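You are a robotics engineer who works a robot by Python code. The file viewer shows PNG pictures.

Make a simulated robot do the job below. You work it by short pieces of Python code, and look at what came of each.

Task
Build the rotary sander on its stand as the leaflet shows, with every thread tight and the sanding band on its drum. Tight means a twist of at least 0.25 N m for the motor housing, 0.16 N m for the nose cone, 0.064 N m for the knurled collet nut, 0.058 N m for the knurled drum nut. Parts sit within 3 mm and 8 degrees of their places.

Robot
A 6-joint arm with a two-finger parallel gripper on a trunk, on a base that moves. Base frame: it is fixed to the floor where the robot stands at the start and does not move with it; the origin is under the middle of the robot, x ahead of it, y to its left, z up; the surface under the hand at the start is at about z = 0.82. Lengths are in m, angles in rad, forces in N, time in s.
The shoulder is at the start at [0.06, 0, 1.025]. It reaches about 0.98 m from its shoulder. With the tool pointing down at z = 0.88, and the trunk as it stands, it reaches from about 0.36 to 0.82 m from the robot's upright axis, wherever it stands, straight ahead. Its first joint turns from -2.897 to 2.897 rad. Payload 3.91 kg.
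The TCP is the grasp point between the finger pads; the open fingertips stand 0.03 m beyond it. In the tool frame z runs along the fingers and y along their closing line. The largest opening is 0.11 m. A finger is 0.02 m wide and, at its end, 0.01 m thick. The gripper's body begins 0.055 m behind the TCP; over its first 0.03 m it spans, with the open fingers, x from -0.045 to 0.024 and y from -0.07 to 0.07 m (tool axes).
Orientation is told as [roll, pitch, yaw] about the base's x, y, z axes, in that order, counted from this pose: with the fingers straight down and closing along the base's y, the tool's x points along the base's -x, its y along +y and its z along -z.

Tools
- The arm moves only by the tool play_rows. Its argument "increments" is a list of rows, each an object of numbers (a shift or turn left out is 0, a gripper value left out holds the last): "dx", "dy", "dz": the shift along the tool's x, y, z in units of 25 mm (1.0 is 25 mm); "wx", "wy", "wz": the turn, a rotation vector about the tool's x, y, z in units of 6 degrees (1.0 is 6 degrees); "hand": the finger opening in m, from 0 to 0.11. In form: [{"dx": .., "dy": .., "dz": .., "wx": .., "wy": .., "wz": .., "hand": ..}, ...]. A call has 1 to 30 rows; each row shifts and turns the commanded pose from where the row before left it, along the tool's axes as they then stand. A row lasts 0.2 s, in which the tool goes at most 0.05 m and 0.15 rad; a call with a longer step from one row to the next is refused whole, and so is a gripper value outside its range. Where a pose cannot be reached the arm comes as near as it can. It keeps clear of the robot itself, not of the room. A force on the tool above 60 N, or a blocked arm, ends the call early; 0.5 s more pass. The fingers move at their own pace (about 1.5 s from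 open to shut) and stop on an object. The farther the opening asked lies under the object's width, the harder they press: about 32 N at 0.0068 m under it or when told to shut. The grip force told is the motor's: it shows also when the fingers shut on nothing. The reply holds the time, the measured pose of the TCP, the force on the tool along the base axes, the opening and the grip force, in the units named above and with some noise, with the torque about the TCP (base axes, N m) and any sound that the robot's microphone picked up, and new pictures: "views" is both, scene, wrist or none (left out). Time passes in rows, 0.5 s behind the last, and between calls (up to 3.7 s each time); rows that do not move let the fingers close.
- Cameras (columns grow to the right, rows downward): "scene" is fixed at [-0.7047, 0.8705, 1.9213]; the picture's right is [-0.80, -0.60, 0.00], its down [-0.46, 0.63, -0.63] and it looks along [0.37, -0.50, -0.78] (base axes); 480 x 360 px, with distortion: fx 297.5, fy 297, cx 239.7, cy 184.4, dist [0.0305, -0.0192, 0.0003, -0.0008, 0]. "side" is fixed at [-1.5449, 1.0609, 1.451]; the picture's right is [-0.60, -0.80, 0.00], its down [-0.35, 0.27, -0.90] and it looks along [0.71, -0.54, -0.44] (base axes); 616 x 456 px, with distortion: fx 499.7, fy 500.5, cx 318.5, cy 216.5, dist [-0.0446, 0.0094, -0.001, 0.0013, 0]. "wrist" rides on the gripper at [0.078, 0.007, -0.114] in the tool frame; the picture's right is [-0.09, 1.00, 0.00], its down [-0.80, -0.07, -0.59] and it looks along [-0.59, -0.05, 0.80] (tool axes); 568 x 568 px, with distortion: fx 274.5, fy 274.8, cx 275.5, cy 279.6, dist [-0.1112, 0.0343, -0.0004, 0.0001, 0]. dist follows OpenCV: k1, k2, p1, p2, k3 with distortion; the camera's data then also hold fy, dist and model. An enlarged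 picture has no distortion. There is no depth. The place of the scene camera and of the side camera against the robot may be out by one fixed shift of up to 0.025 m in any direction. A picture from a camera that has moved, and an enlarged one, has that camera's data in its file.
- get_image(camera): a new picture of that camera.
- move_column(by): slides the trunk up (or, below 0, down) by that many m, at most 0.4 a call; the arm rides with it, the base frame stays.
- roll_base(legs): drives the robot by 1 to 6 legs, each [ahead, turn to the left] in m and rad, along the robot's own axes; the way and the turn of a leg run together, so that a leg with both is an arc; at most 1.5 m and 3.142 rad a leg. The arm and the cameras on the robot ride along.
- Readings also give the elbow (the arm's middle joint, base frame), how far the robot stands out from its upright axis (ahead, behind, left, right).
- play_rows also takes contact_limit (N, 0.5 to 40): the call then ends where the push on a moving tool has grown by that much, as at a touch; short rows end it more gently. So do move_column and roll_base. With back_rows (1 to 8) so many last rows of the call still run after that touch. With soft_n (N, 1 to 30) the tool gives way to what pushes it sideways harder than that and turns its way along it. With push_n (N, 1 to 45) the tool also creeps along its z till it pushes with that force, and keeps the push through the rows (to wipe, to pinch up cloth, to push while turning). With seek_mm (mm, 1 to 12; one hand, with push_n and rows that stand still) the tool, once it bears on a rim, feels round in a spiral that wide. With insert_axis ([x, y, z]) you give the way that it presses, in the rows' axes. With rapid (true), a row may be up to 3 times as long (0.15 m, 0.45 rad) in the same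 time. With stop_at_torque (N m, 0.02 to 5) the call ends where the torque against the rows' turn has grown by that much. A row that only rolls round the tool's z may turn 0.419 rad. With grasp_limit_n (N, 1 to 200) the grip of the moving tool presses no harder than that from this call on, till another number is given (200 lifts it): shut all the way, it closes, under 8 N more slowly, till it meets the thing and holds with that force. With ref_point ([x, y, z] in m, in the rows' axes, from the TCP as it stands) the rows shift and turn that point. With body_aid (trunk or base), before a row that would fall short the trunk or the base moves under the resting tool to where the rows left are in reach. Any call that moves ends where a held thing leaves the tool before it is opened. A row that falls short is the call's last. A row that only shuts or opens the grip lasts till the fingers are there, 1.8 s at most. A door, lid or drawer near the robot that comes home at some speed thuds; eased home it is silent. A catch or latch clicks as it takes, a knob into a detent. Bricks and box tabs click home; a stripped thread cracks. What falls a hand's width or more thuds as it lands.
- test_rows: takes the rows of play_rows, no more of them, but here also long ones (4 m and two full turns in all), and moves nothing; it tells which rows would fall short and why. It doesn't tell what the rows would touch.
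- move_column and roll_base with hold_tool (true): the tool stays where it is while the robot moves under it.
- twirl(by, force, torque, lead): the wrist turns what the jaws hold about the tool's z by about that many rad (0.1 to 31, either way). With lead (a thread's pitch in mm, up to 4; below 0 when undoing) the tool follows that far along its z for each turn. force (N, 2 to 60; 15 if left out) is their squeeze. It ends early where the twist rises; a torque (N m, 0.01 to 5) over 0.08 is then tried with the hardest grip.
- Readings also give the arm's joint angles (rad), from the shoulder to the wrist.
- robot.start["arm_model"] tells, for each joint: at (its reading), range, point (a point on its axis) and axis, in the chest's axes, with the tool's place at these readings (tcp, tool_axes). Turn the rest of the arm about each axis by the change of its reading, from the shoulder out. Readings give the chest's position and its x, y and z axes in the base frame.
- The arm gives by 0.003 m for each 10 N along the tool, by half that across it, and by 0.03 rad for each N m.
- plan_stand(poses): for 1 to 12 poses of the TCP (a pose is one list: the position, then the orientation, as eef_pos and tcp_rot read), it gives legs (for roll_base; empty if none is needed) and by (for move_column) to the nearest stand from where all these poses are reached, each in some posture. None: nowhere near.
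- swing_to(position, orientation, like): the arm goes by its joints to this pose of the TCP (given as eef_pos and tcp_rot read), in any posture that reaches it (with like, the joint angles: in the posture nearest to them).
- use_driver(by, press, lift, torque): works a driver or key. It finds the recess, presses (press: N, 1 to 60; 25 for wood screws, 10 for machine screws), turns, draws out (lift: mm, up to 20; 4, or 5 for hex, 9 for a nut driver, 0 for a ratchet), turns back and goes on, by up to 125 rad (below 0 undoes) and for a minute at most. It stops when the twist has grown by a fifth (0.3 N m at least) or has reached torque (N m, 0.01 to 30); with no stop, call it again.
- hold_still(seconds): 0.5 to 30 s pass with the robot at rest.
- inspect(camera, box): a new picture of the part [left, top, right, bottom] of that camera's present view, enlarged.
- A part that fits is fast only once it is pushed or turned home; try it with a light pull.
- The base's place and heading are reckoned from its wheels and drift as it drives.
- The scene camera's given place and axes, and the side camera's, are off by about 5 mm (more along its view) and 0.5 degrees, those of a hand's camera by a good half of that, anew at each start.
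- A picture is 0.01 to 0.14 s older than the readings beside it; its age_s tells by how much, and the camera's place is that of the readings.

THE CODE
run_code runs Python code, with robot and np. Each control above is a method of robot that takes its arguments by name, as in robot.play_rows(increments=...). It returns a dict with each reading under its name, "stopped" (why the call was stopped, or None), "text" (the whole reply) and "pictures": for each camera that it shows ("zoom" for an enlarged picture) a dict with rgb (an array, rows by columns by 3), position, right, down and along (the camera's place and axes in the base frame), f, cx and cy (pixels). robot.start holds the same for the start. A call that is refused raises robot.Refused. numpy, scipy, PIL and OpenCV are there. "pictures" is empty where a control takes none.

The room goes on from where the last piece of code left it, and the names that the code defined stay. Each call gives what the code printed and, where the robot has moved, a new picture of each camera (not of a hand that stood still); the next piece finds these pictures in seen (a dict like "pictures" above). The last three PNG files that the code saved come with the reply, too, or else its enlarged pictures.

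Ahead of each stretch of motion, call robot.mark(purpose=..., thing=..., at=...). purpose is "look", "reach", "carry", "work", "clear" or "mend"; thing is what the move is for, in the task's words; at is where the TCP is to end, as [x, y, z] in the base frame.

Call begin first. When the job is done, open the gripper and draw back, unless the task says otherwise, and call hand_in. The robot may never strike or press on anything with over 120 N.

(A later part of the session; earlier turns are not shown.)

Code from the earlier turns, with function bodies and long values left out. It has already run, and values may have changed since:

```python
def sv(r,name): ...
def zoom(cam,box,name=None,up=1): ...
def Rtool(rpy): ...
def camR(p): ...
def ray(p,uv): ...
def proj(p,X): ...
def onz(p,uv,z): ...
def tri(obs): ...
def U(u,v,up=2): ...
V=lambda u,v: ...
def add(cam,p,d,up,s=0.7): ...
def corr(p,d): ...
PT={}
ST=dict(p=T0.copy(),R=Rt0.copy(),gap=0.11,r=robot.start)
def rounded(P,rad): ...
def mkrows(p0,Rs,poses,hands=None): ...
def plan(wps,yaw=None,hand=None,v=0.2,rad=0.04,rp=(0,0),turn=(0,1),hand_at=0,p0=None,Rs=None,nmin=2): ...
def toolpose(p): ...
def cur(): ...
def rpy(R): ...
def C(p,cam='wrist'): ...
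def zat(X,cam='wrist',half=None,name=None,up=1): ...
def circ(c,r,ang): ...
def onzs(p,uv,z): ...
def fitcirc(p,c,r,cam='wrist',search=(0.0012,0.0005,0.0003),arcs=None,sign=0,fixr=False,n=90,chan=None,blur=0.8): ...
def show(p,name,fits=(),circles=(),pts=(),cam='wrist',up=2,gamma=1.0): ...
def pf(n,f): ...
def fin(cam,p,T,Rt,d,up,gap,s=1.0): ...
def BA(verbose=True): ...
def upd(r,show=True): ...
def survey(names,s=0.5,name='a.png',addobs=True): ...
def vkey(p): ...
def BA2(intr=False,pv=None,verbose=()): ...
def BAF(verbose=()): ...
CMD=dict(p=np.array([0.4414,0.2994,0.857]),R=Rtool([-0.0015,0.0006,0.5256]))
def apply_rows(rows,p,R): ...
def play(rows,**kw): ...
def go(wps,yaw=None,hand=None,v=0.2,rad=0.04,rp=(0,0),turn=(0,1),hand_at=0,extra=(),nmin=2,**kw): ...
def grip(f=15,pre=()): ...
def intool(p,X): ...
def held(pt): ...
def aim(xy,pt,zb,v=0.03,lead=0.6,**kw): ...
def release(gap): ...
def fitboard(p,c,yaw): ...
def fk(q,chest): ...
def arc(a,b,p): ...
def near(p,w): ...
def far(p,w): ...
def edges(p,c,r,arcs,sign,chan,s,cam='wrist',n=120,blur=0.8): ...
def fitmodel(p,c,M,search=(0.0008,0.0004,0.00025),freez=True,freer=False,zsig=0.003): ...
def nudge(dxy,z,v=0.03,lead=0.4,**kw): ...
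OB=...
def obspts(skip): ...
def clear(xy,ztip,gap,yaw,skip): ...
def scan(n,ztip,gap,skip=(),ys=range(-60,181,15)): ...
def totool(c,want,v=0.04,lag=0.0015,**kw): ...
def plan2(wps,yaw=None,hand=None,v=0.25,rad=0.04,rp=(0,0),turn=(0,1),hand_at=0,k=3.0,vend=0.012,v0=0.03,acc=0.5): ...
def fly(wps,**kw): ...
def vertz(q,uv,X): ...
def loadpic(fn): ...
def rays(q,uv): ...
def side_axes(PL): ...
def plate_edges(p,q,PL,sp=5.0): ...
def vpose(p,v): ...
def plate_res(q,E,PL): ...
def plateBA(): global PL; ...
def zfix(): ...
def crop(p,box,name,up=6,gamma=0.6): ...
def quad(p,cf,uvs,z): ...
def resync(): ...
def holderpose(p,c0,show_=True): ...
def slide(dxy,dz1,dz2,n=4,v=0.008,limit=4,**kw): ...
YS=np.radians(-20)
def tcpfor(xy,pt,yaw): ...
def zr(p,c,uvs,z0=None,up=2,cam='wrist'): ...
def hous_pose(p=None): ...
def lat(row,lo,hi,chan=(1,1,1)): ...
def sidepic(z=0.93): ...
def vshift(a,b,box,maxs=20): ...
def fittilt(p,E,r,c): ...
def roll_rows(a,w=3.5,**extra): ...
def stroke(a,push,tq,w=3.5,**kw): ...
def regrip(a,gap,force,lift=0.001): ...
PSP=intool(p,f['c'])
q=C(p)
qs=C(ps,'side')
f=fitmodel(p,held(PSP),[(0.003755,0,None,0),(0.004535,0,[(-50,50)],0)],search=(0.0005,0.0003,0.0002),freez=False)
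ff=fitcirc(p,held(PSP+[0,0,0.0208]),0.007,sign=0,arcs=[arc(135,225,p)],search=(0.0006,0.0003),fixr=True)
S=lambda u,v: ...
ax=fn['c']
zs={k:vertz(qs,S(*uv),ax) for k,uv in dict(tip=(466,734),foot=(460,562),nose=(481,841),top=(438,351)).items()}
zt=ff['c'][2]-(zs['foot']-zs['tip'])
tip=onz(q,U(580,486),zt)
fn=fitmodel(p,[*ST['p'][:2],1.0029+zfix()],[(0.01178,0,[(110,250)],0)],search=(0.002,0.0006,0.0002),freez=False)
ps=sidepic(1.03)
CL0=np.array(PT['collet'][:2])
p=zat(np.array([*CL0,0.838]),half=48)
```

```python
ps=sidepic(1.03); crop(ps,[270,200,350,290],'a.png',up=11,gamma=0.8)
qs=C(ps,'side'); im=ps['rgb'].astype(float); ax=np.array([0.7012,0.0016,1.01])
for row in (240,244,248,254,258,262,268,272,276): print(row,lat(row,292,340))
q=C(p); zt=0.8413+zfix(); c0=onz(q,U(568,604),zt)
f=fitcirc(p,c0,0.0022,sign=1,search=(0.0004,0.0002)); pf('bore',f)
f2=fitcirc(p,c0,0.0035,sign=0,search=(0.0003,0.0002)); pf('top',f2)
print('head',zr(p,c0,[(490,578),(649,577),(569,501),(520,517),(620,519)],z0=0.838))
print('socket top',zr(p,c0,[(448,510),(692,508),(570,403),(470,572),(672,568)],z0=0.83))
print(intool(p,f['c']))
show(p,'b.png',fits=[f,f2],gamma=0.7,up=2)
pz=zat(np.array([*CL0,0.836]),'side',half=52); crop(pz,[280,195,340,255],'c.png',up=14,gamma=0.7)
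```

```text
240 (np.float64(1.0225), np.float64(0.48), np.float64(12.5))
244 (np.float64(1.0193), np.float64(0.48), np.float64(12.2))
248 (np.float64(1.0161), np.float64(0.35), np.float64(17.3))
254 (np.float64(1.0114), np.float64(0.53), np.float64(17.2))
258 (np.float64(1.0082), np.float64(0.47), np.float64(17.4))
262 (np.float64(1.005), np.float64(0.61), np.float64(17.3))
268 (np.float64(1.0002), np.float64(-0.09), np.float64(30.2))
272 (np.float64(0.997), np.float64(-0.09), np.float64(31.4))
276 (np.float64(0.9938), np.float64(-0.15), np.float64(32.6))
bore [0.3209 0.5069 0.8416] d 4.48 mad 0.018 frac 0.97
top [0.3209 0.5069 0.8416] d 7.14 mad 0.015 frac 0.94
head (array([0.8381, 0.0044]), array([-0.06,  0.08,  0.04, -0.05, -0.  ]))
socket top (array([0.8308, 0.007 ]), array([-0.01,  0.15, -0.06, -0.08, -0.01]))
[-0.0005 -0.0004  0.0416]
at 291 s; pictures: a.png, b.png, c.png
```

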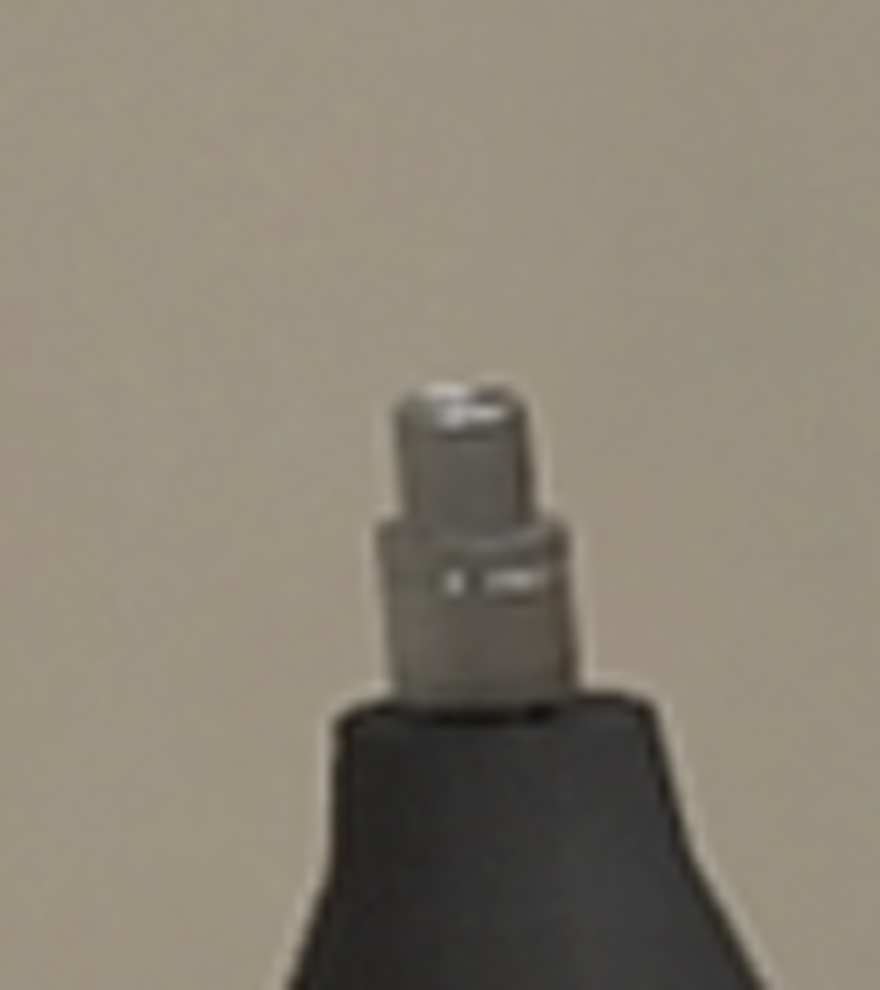

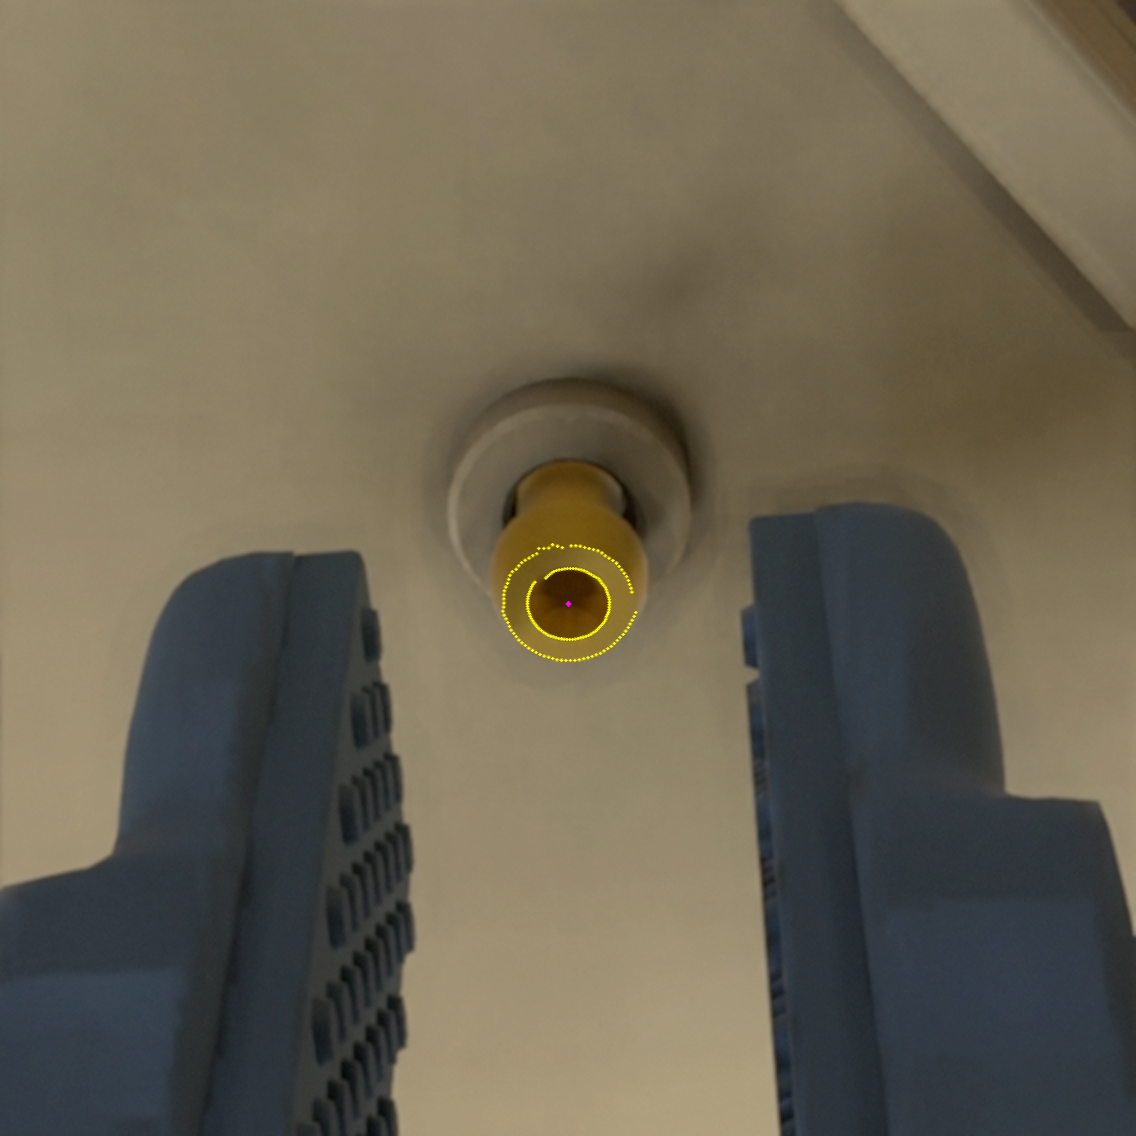

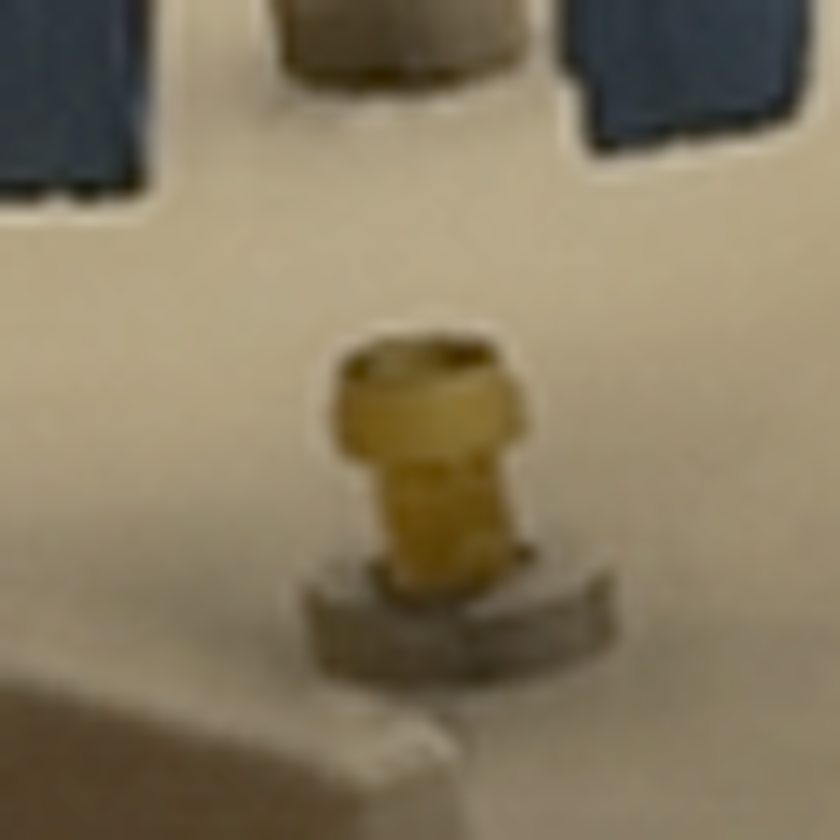

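```python
COL=[(0.00224,0,None,1),(0.00357,0,[(-80,80)],0)]
CMD['R']=Rtool([0.003,-0.004,-0.3505])
d=np.array([0.0002,-0.0002,-(0.0416-0.0245)])
r=go([CMD['p']+d*[1,1,0.4],CMD['p']+d],v=0.04,rad=0.002)
p=zat(held([0,0,0.025]),half=48); f=fitmodel(p,held([0,0,0.0245]),COL,search=(0.0018,0.0006,0.0002),freez=False); show(p,'a.png',fits=[f],gamma=0.7,up=1.5)
t=intool(p,f['c'])
if abs(t[0])<0.002 and abs(t[1])<0.0012:
    r=grip(12)
    p=zat(held([0,0,0.025]),half=48); f=fitmodel(p,held([t[0],0,0.0245]),COL,search=(0.001,0.0005,0.0002),freez=False); show(p,'b.png',fits=[f],gamma=0.7,up=2)
    pz=zat(np.array([*CL0,0.836]),'side',half=52); crop(pz,[280,195,340,255],'c.png',up=14,gamma=0.7)
```

```text
t 292.2 TCP [0.3206 0.5058 0.8662] rpy [-0.0037 -0.0031 -0.3526] | eef [0.3192, 0.5067, 0.8675] F [0.6, -0.7, 0.9] T [0.04, 0.02, 0.01] gap 0.018 grip 0.0 stop None
   err mm [-0.2494 -0.5506 -0.7311] cmd rpy [ 0.      0.     -0.3505]
fit [0.3207 0.5056 0.8417] tool [-0.0001 -0.0001  0.0245] mad 0.023 frac [np.float64(1.0), np.float64(1.0)] 
t 293.3 TCP [0.3208 0.506  0.8665] rpy [-0.0035 -0.003  -0.3527] | eef [0.3194, 0.507, 0.8678] F [0.1, -0.5, 0.5] T [-0.06, -0.01, 0.05] gap 0.0079 grip 21.6 stop None
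  >> mean force: [0.05, 0.11, 0.2]
   err mm [-0.0518 -0.3335 -0.4377] cmd rpy [ 0.      0.     -0.3505]
fit [0.3206 0.5061 0.842 ] tool [0.0003 0.0001 0.0245] mad 0.029 frac [np.float64(0.97), np.float64(0.98)]
at 293 s; pictures: scene, wrist, side, a.png, b.png, c.png
```

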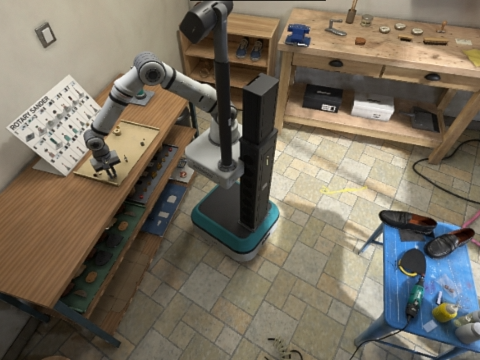

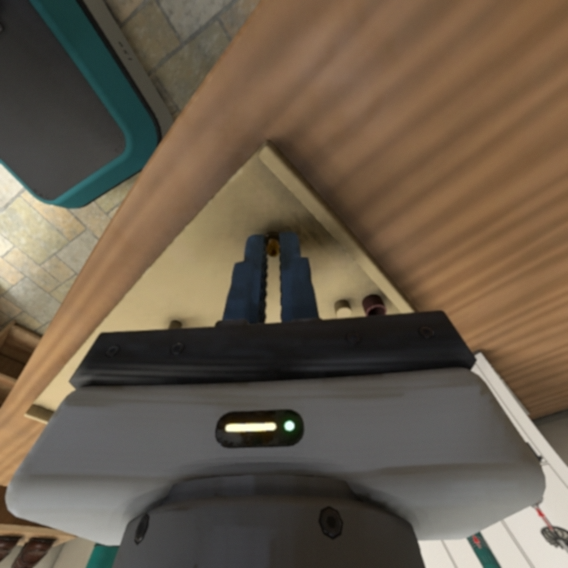

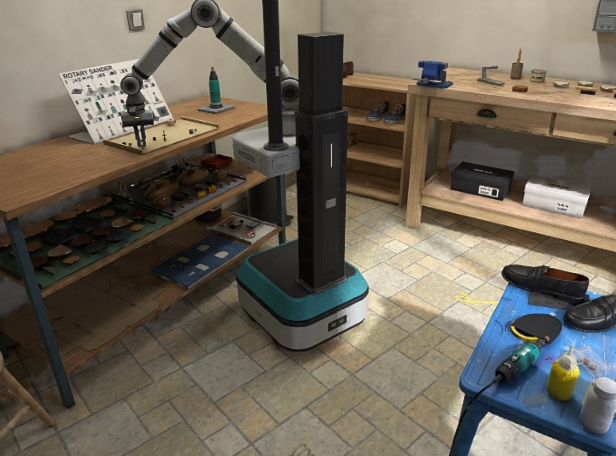

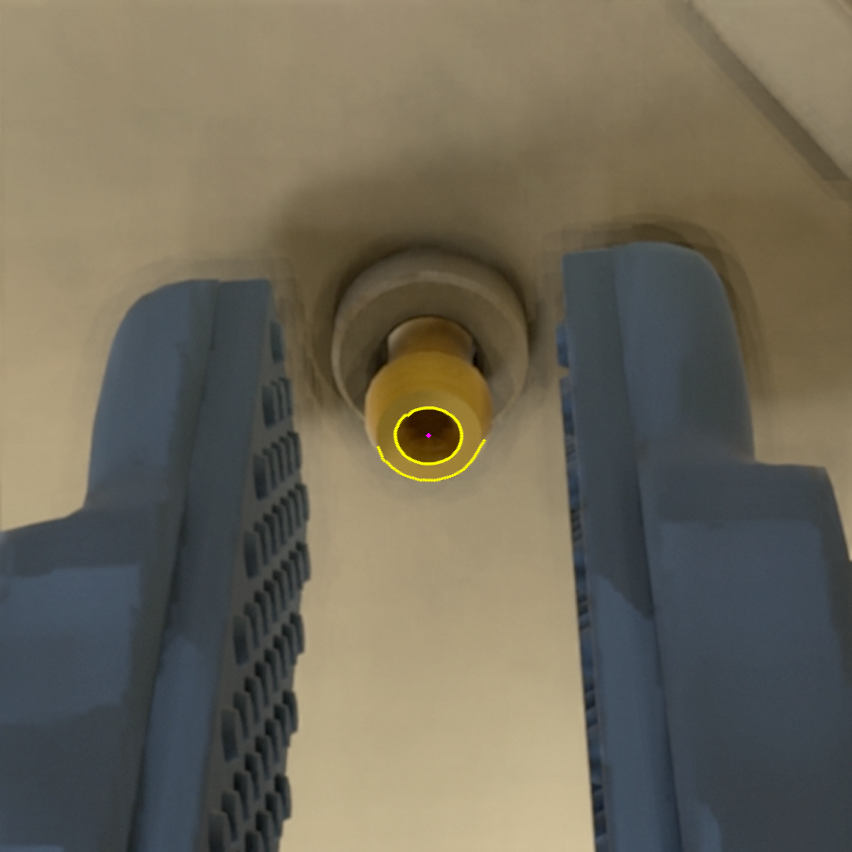

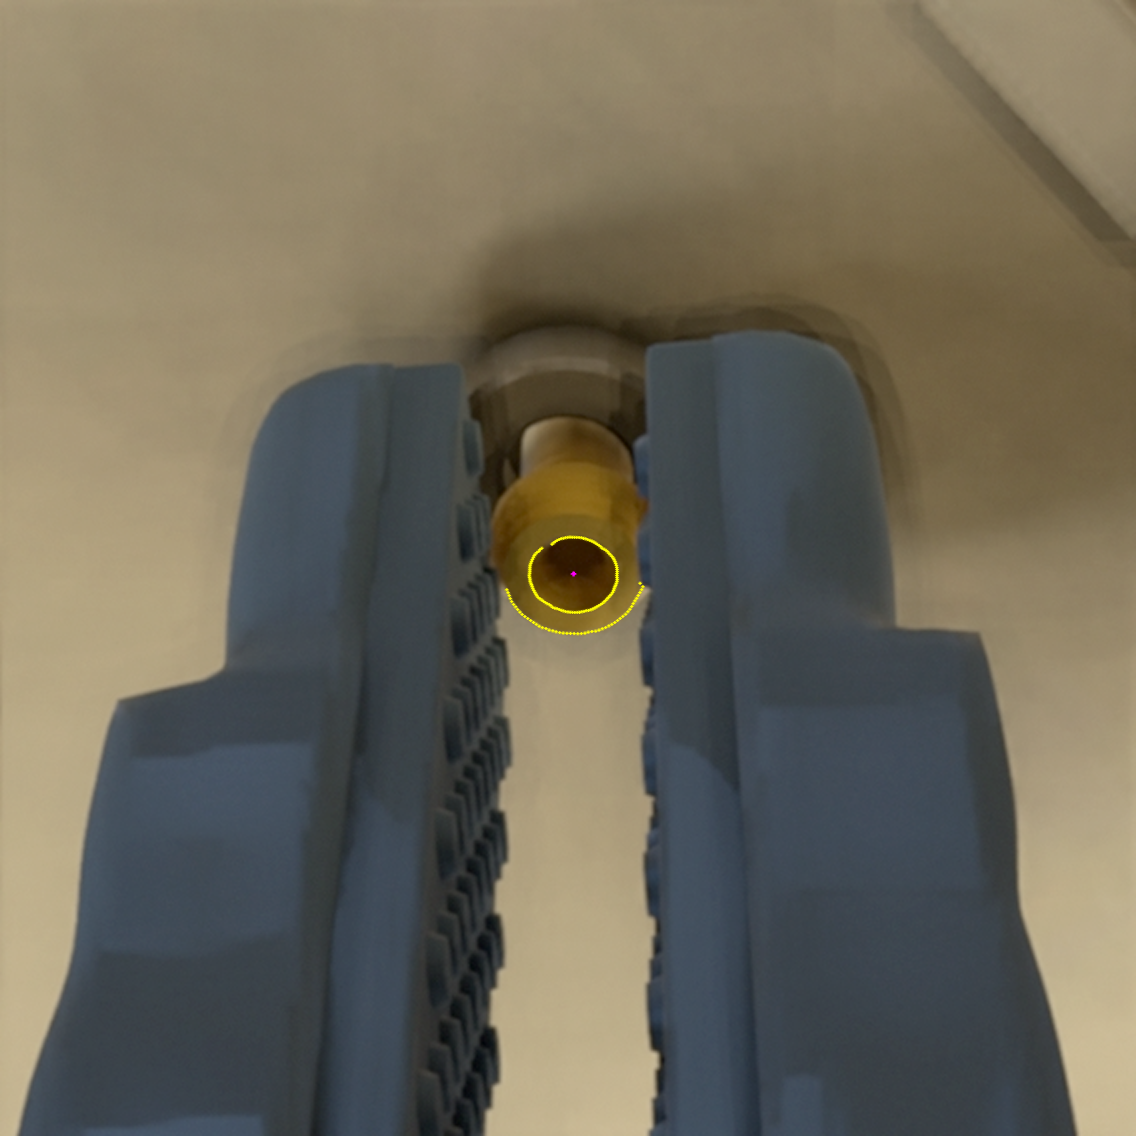

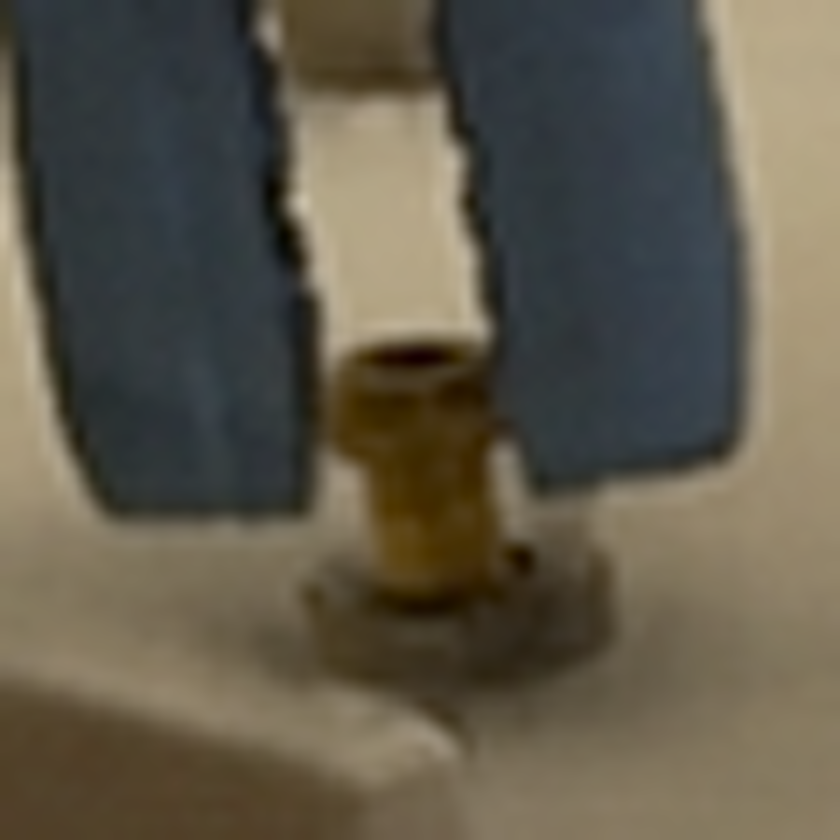

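```python
OB['collet']=[(0.007,0.831)]; PCL=intool(p,f['c'])
xy=np.array([0.7006,0.0020])
robot.mark(purpose='carry',thing='collet',at=[0.7008,0.0020,1.055])
r=fly([[CMD['p'][0],CMD['p'][1],0.95],[0.52,0.25,1.07],[xy[0]-0.015,xy[1]+0.025,1.11],[xy[0],xy[1],1.103],[xy[0],xy[1],1.079]],yaw=YS,rad=0.03)
p=zat(np.array([0.7012,0.0016,1.035]),half=48); show(p,'b.png',gamma=0.7)
ps=sidepic(1.03); crop(ps,[265,165,355,275],'a.png',up=9,gamma=0.8)
```

```text
20 rows
t 297.8 TCP [0.7013 0.0026 1.0792] rpy [-0.0031  0.0004 -0.3504] | eef [0.6999, 0.0016, 1.0794] F [0.2, 0.4, 0.0] T [-0.01, -0.01, 0.05] gap 0.0079 grip 21.8 stop None
   err mm [0.733  0.6451 0.1902] cmd rpy [ 0.      0.     -0.3491]
at 298 s; pictures: scene, wrist, side, b.png, a.png
```

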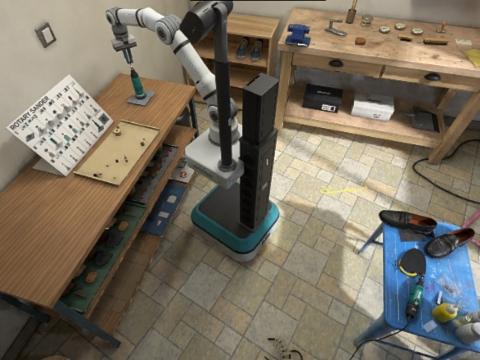

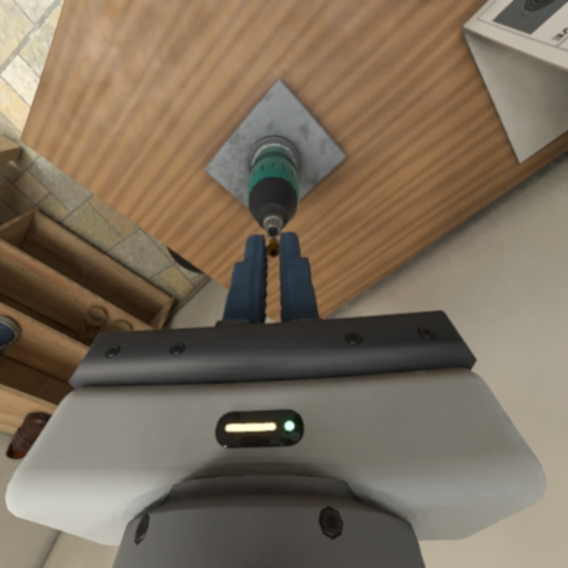

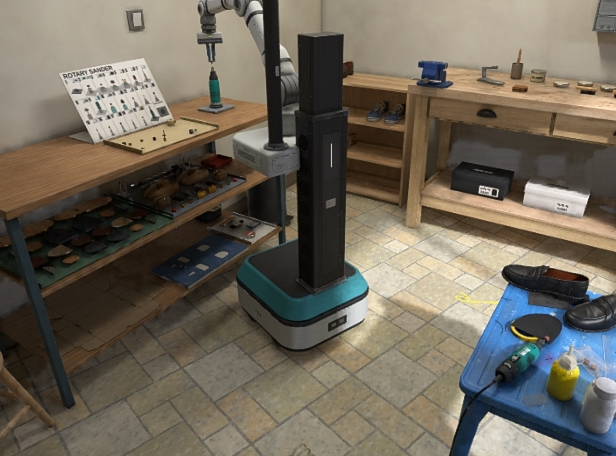

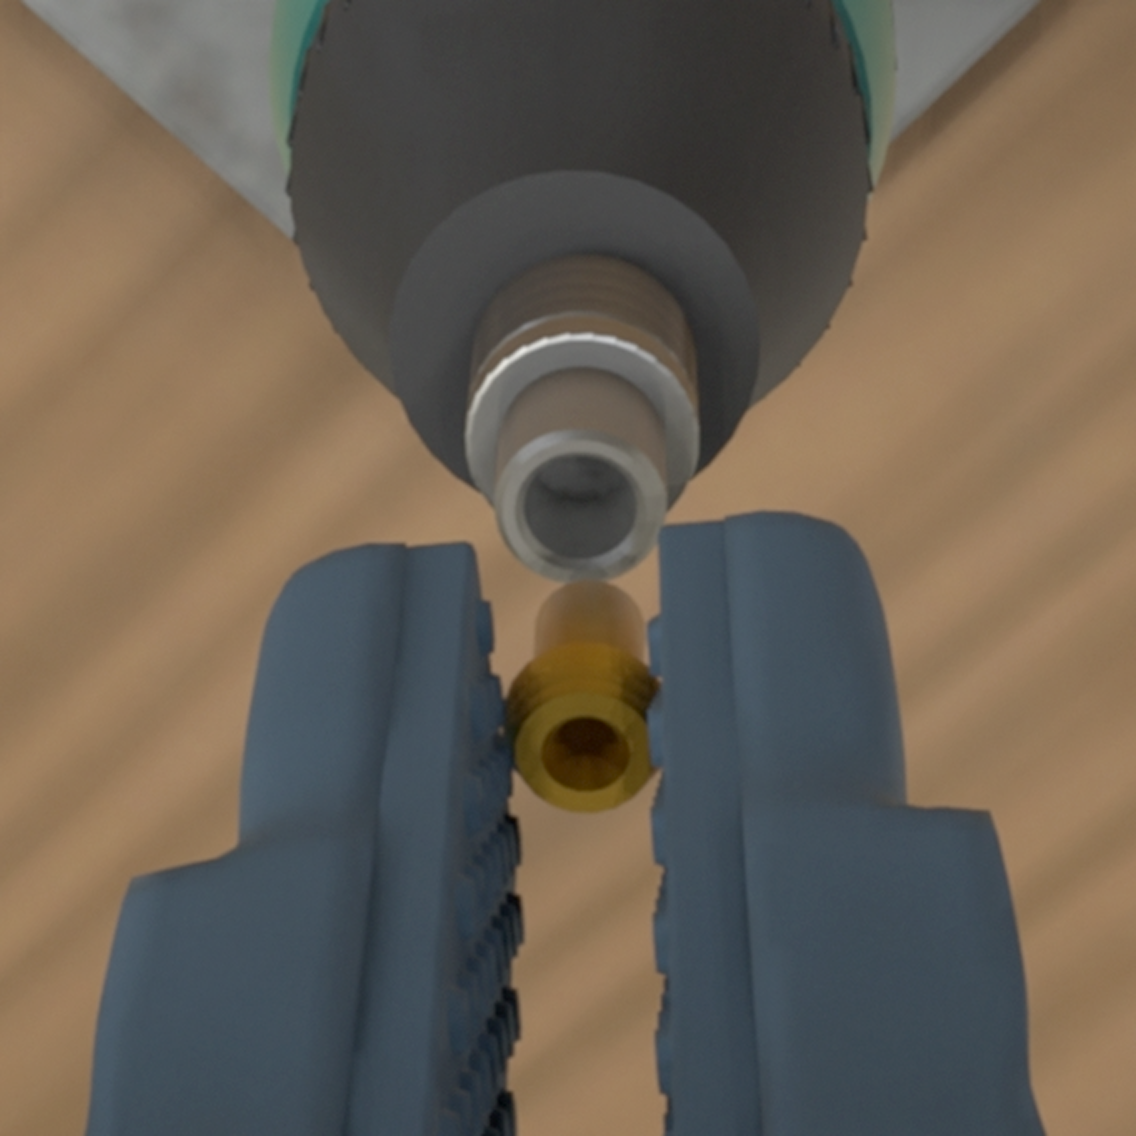

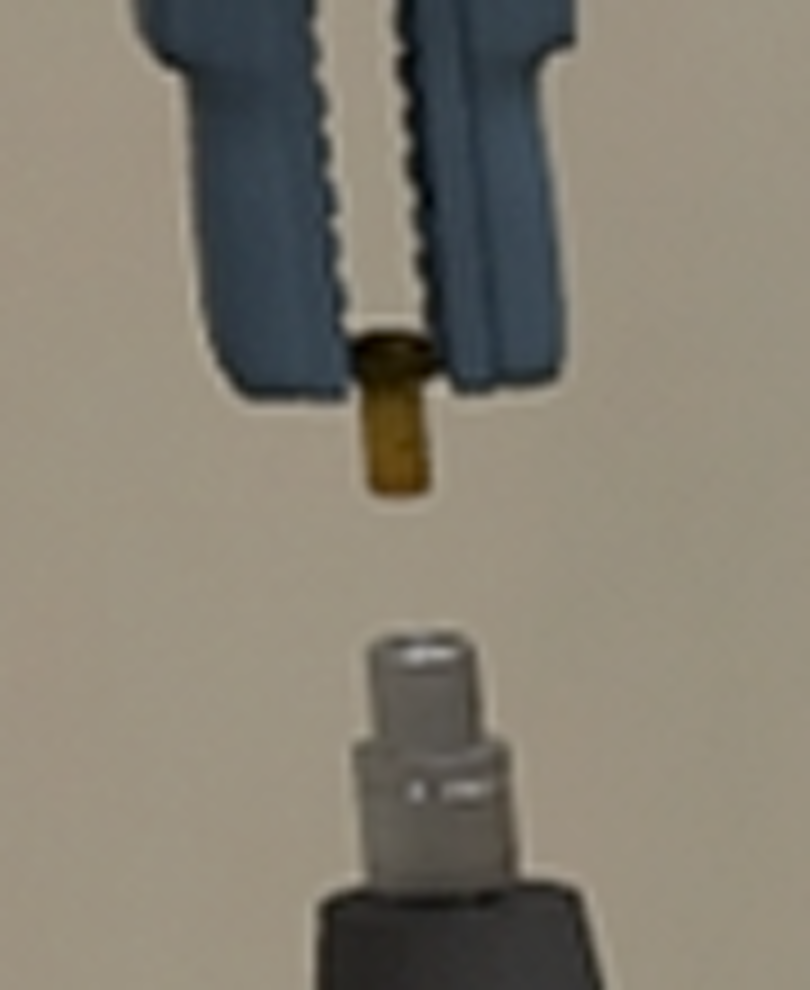

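```python
q=C(p); qs=C(ps,'side')
fc=fitmodel(p,held(PCL),COL,search=(0.0006,0.0003,0.0002),freez=False)
fn=fitmodel(p,[0.7010,0.0016,1.0029+zfix()],[(0.01178,0,[(70,290)],0)],search=(0.002,0.0006,0.0002),freez=True,zsig=0.02)
S=lambda u,v:((u+.5)/9-.5+265,(v+.5)/9-.5+165); ax=fn['c']
zs={k:vertz(qs,S(*uv),ax) for k,uv in dict(top=(392,340),stem=(399,493),spin=(421,644),nose=(450,900)).items()}; print(zs)
zsp=fc['c'][2]-(zs['top']-zs['spin'])
fs=fitcirc(p,onz(q,U(580,508),zsp),0.0037,sign=1,search=(0.0003,0.0002)); pf('spin',fs)
zst=fc['c'][2]-0.0143
ft=fitcirc(p,[*fc['c'][:2],zst],0.0029,chan=(0,0,1),sign=1,arcs=[arc(110,250,p)],search=(0.0006,0.0003,0.0002)); pf('stem',ft)
print('spin-top',1000*(fs['c']-fc['c']),'spin-stem',1000*(fs['c']-ft['c']),'spin-nose',1000*(fs['c']-fn['c']))
show(p,'b.png',fits=[fc,fn,fs,ft],gamma=0.7,up=2)
```

```text
fit [0.7012 0.0027 1.0547] tool [0.0002 0.0001 0.0245] mad 0.023 frac [np.float64(1.0), np.float64(0.96)] 
fit [0.7015 0.0013 1.0035] tool [-0.0006 -0.001   0.0757] mad 0.018 frac [np.float64(0.97)] 
{'top': np.float64(1.0521170976100938), 'stem': np.float64(1.0387851441602083), 'spin': np.float64(1.0255104017874068), 'nose': np.float64(1.002878537970612)}
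spin [0.7009 0.0023 1.0281] d 7.47 mad 0.011 frac 0.81
stem [0.7019 0.0025 1.0404] d 5.95 mad 0.011 frac 1.00
spin-top [ -0.3071  -0.4436 -26.6067] spin-stem [ -1.021   -0.2135 -12.3067] spin-nose [-0.629   0.9613 24.6134]
at 298 s; pictures: b.png
```

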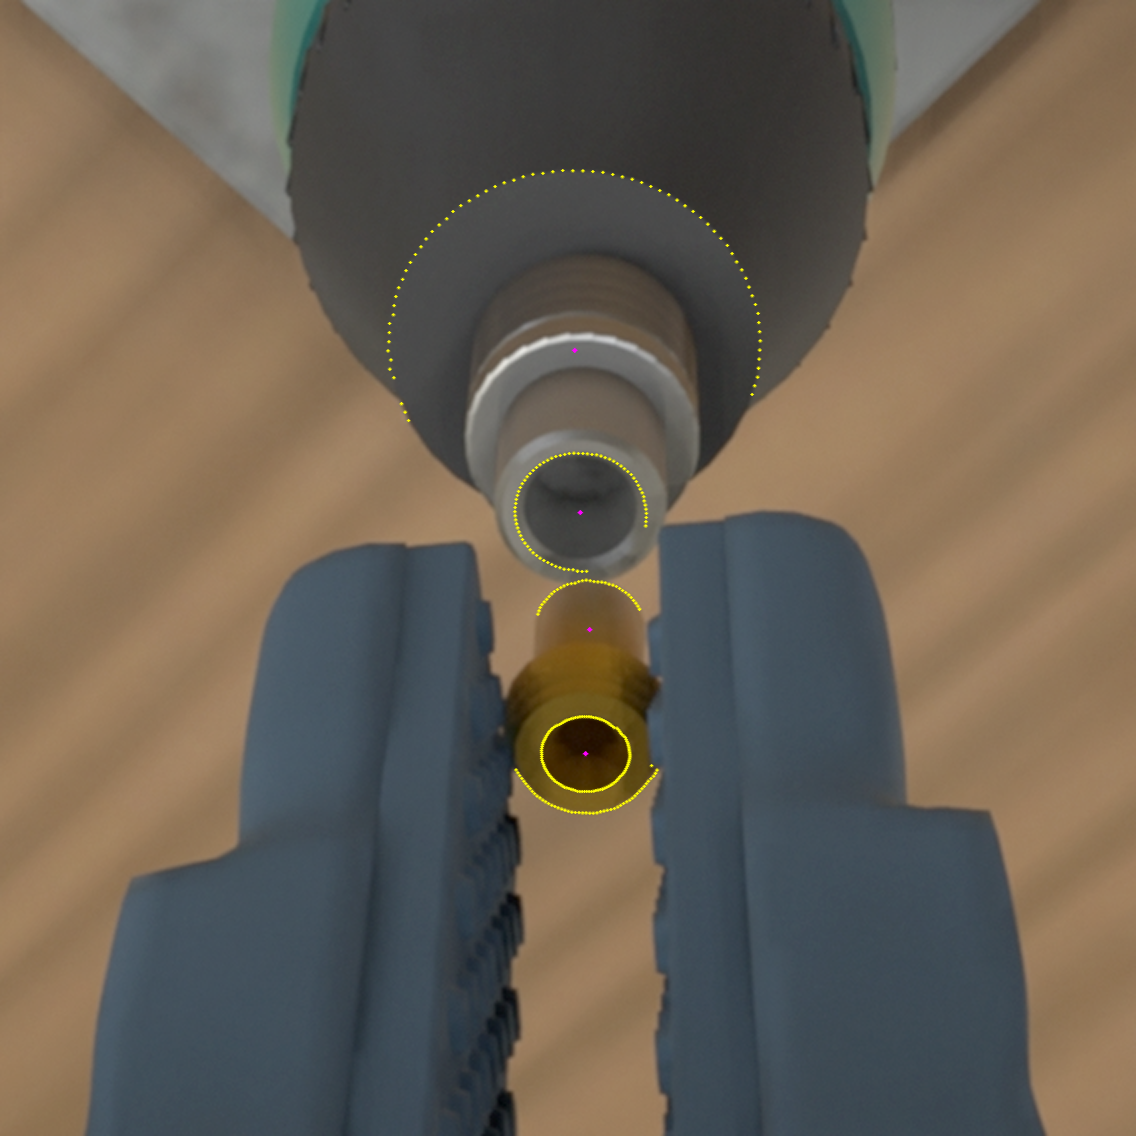

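```python
r=nudge([-0.0001,-0.0002],CMD['p'][2]-0.026,v=0.016,lead=0.2,contact_limit=2.5)
p=zat(np.array([0.7012,0.0016,1.025]),half=48); show(p,'b.png',gamma=0.7)
ps=sidepic(1.03); crop(ps,[270,200,350,290],'a.png',up=11,gamma=0.8)
```

```text
t 299.8 TCP [0.702  0.0043 1.0674] rpy [-0.0054 -0.0031 -0.352 ] | eef [0.7015, 0.0012, 1.0657] F [-1.2, -0.3, 1.5] T [0.01, 0.0, 0.05] gap 0.0079 grip 22.0 stop stopped in row 7: the force on the tool changed by as much as was asked; the commanded pose now lies on the row's line, as far along as the tool got
  >> stopped in row 7: the force on the tool changed by as much as was asked; the commanded pose now lies on the row's line, as far along as the tool got
   err mm [1.4589 2.5474 0.    ] cmd rpy [ 0.      0.     -0.3491]
at 300 s; pictures: scene, wrist, side, b.png, a.png
```

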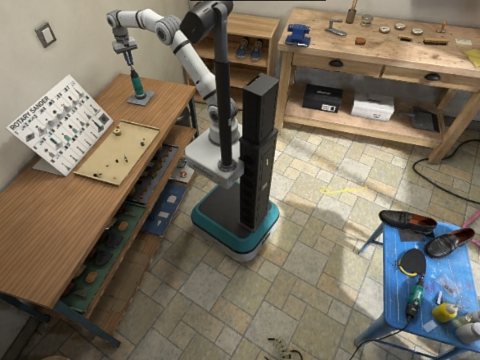

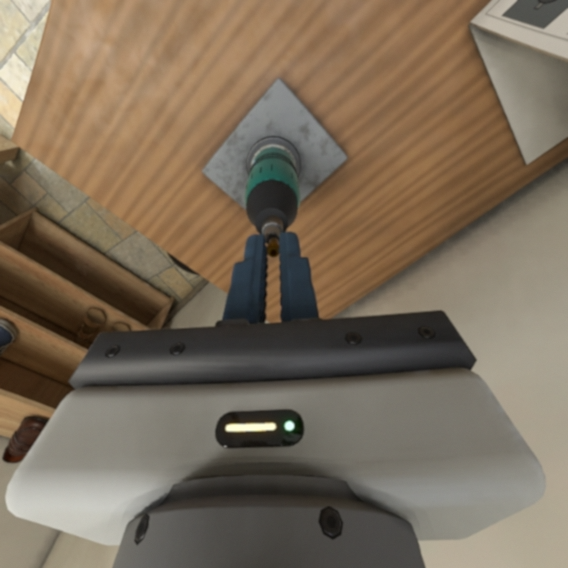

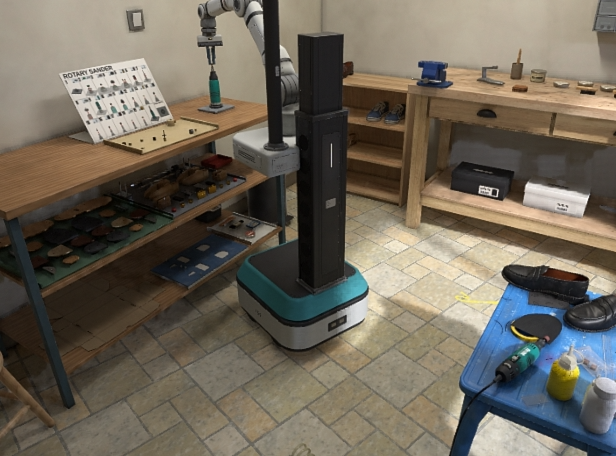

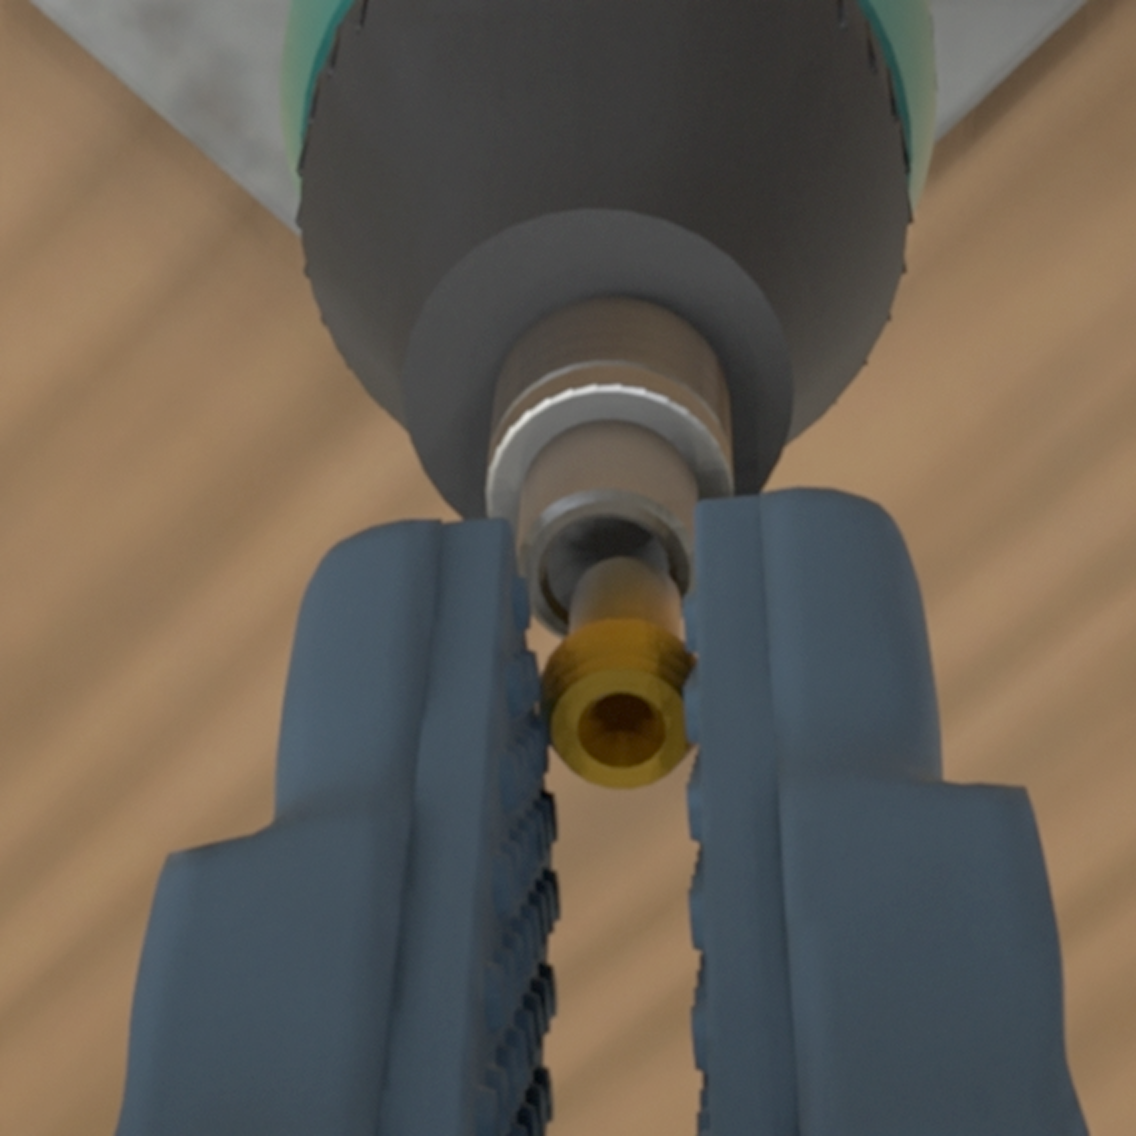

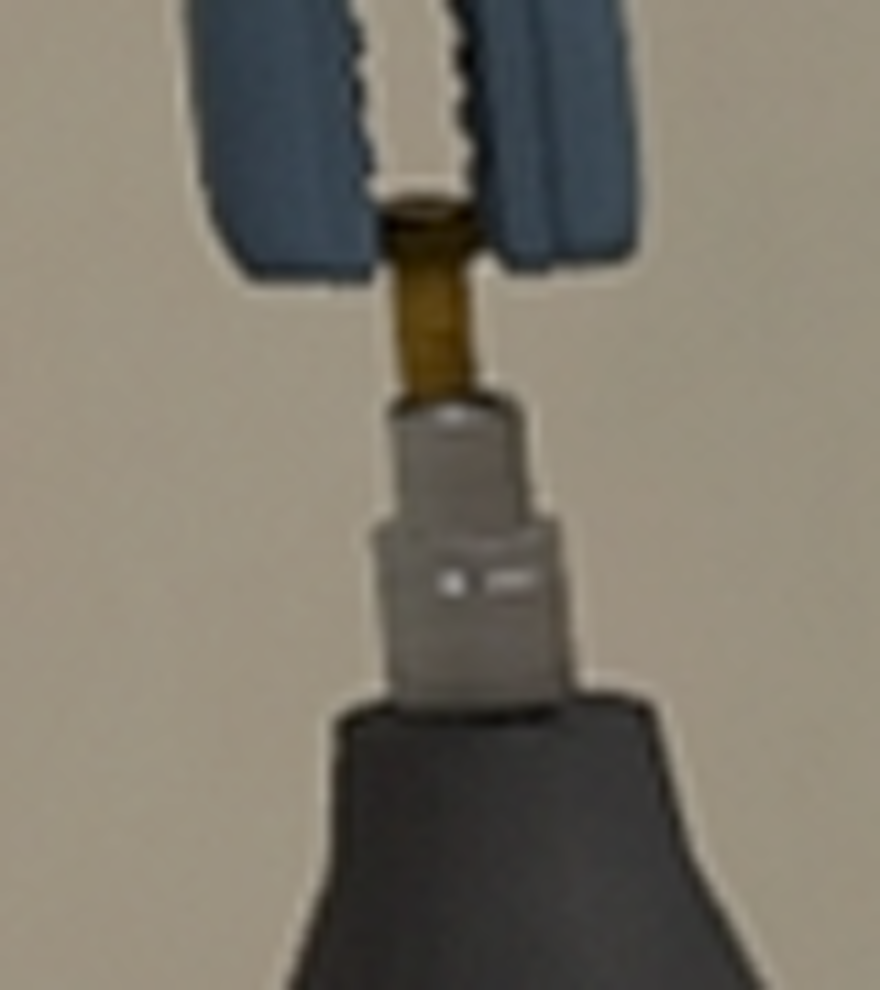

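```python
q=C(p); zc=held([0,0,0.0245])[2]
fc=fitmodel(p,held(PCL),COL,search=(0.0006,0.0003,0.0002),freez=False)
zsp=fc['c'][2]-0.0144
fs=fitcirc(p,onz(q,U(610,575),zsp),0.003755,sign=1,arcs=[arc(90,270,p)],search=(0.0005,0.0003,0.0002),fixr=True); pf('spin',fs)
fsh=fitcirc(p,[*fs['c'][:2],zsp-0.0094],0.0069,sign=-1,arcs=[arc(100,260,p)],search=(0.0005,0.0003),fixr=True); pf('shoulder',fsh)
ft=fitcirc(p,[*fc['c'][:2],zsp+0.0008],0.00297,chan=(1,0,-1),sign=-1,arcs=[arc(110,250,p)],search=(0.0006,0.0003,0.0002),fixr=True); pf('stem',ft)
print('spin-top',1000*(fs['c']-fc['c']),'spin-stem',1000*(fs['c']-ft['c']))
show(p,'b.png',fits=[fc,fs,fsh,ft],gamma=0.7,up=2)
```

```text
fit [0.7019 0.0043 1.0429] tool [0.0002 0.0001 0.0245] mad 0.020 frac [np.float64(1.0), np.float64(0.96)] 
spin [0.7006 0.0039 1.0285] d 7.51 mad 0.023 frac 0.84
shoulder [0.7007 0.0038 1.0191] d 13.80 mad 0.031 frac 0.95
stem [0.7022 0.0041 1.0293] d 5.94 mad 0.032 frac 0.83
spin-top [ -1.2295  -0.4218 -14.4   ] spin-stem [-1.6172 -0.2221 -0.8   ]
at 300 s; pictures: b.png
```

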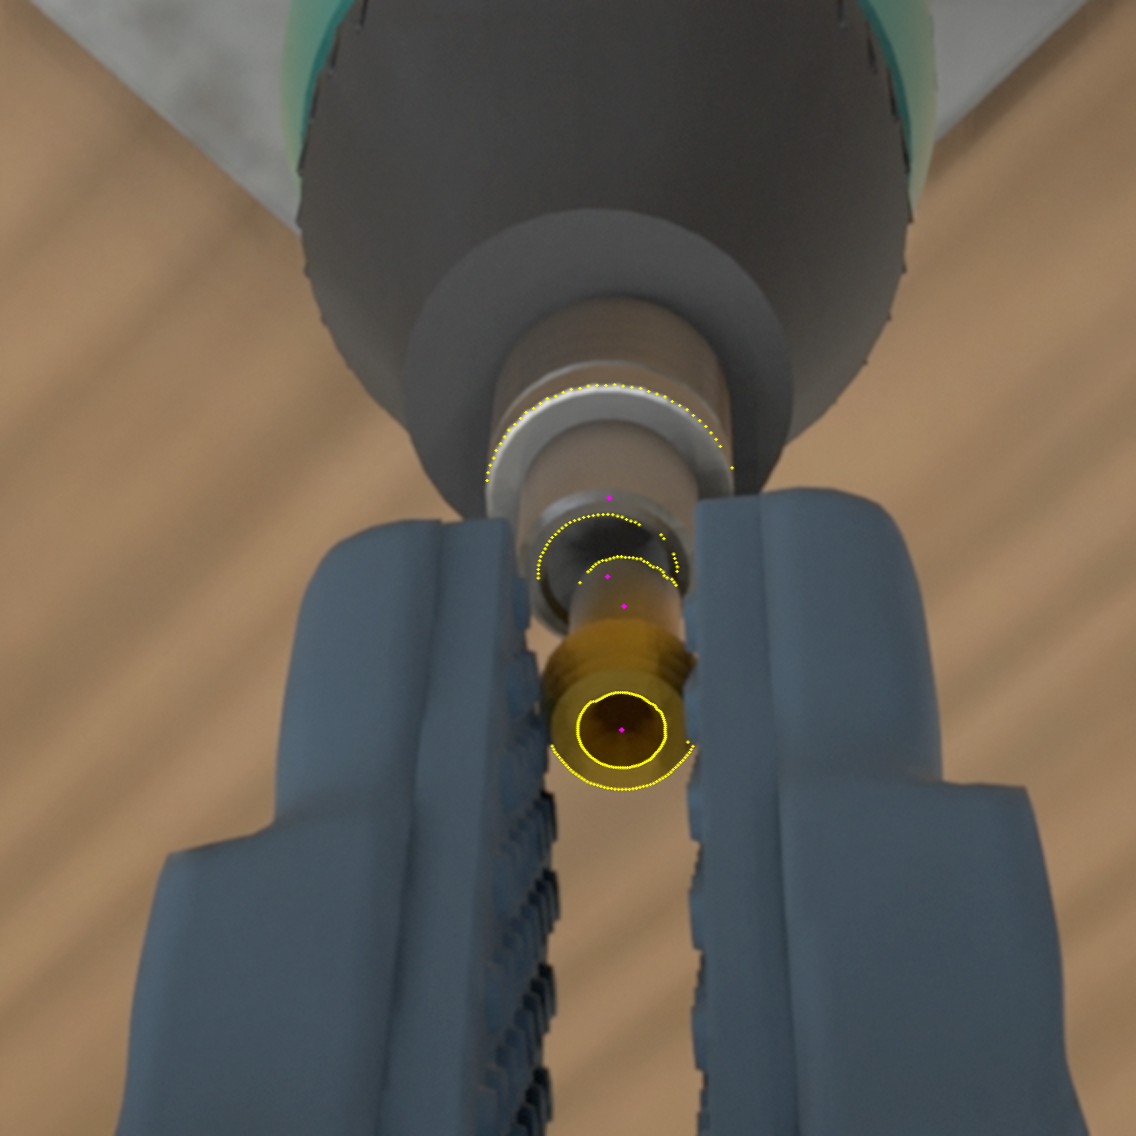

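```python
robot.mark(purpose='carry',thing='collet',at=[0.7008,0.0020,1.056])
r=slide([-0.0010,-0.0005],-0.0006,0.0135,n=3,v=0.012,limit=2.5)
p=zat(np.array([0.7012,0.0016,1.025]),half=48); show(p,'b.png',gamma=0.7)
ps=sidepic(1.03); crop(ps,[270,200,350,290],'a.png',up=11,gamma=0.8)
```

```text
t 302.1 TCP [0.7008 0.0043 1.058 ] rpy [-0.0054 -0.0012 -0.3523] | eef [0.7005, 0.0032, 1.0581] F [0.1, 0.4, 1.3] T [-0.03, 0.0, -0.03] gap 0.0079 grip 21.9 stop stopped in row 9: the force on the tool changed by as much as was asked; the commanded pose now lies on the row's line, as far along as the tool got
  >> stopped in row 9: the force on the tool changed by as much as was asked; the commanded pose now lies on the row's line, as far along as the tool got
   err mm [1.2531 2.9983 0.    ] cmd rpy [ 0.      0.     -0.3491]
at 302 s; pictures: scene, wrist, side, b.png, a.png
```

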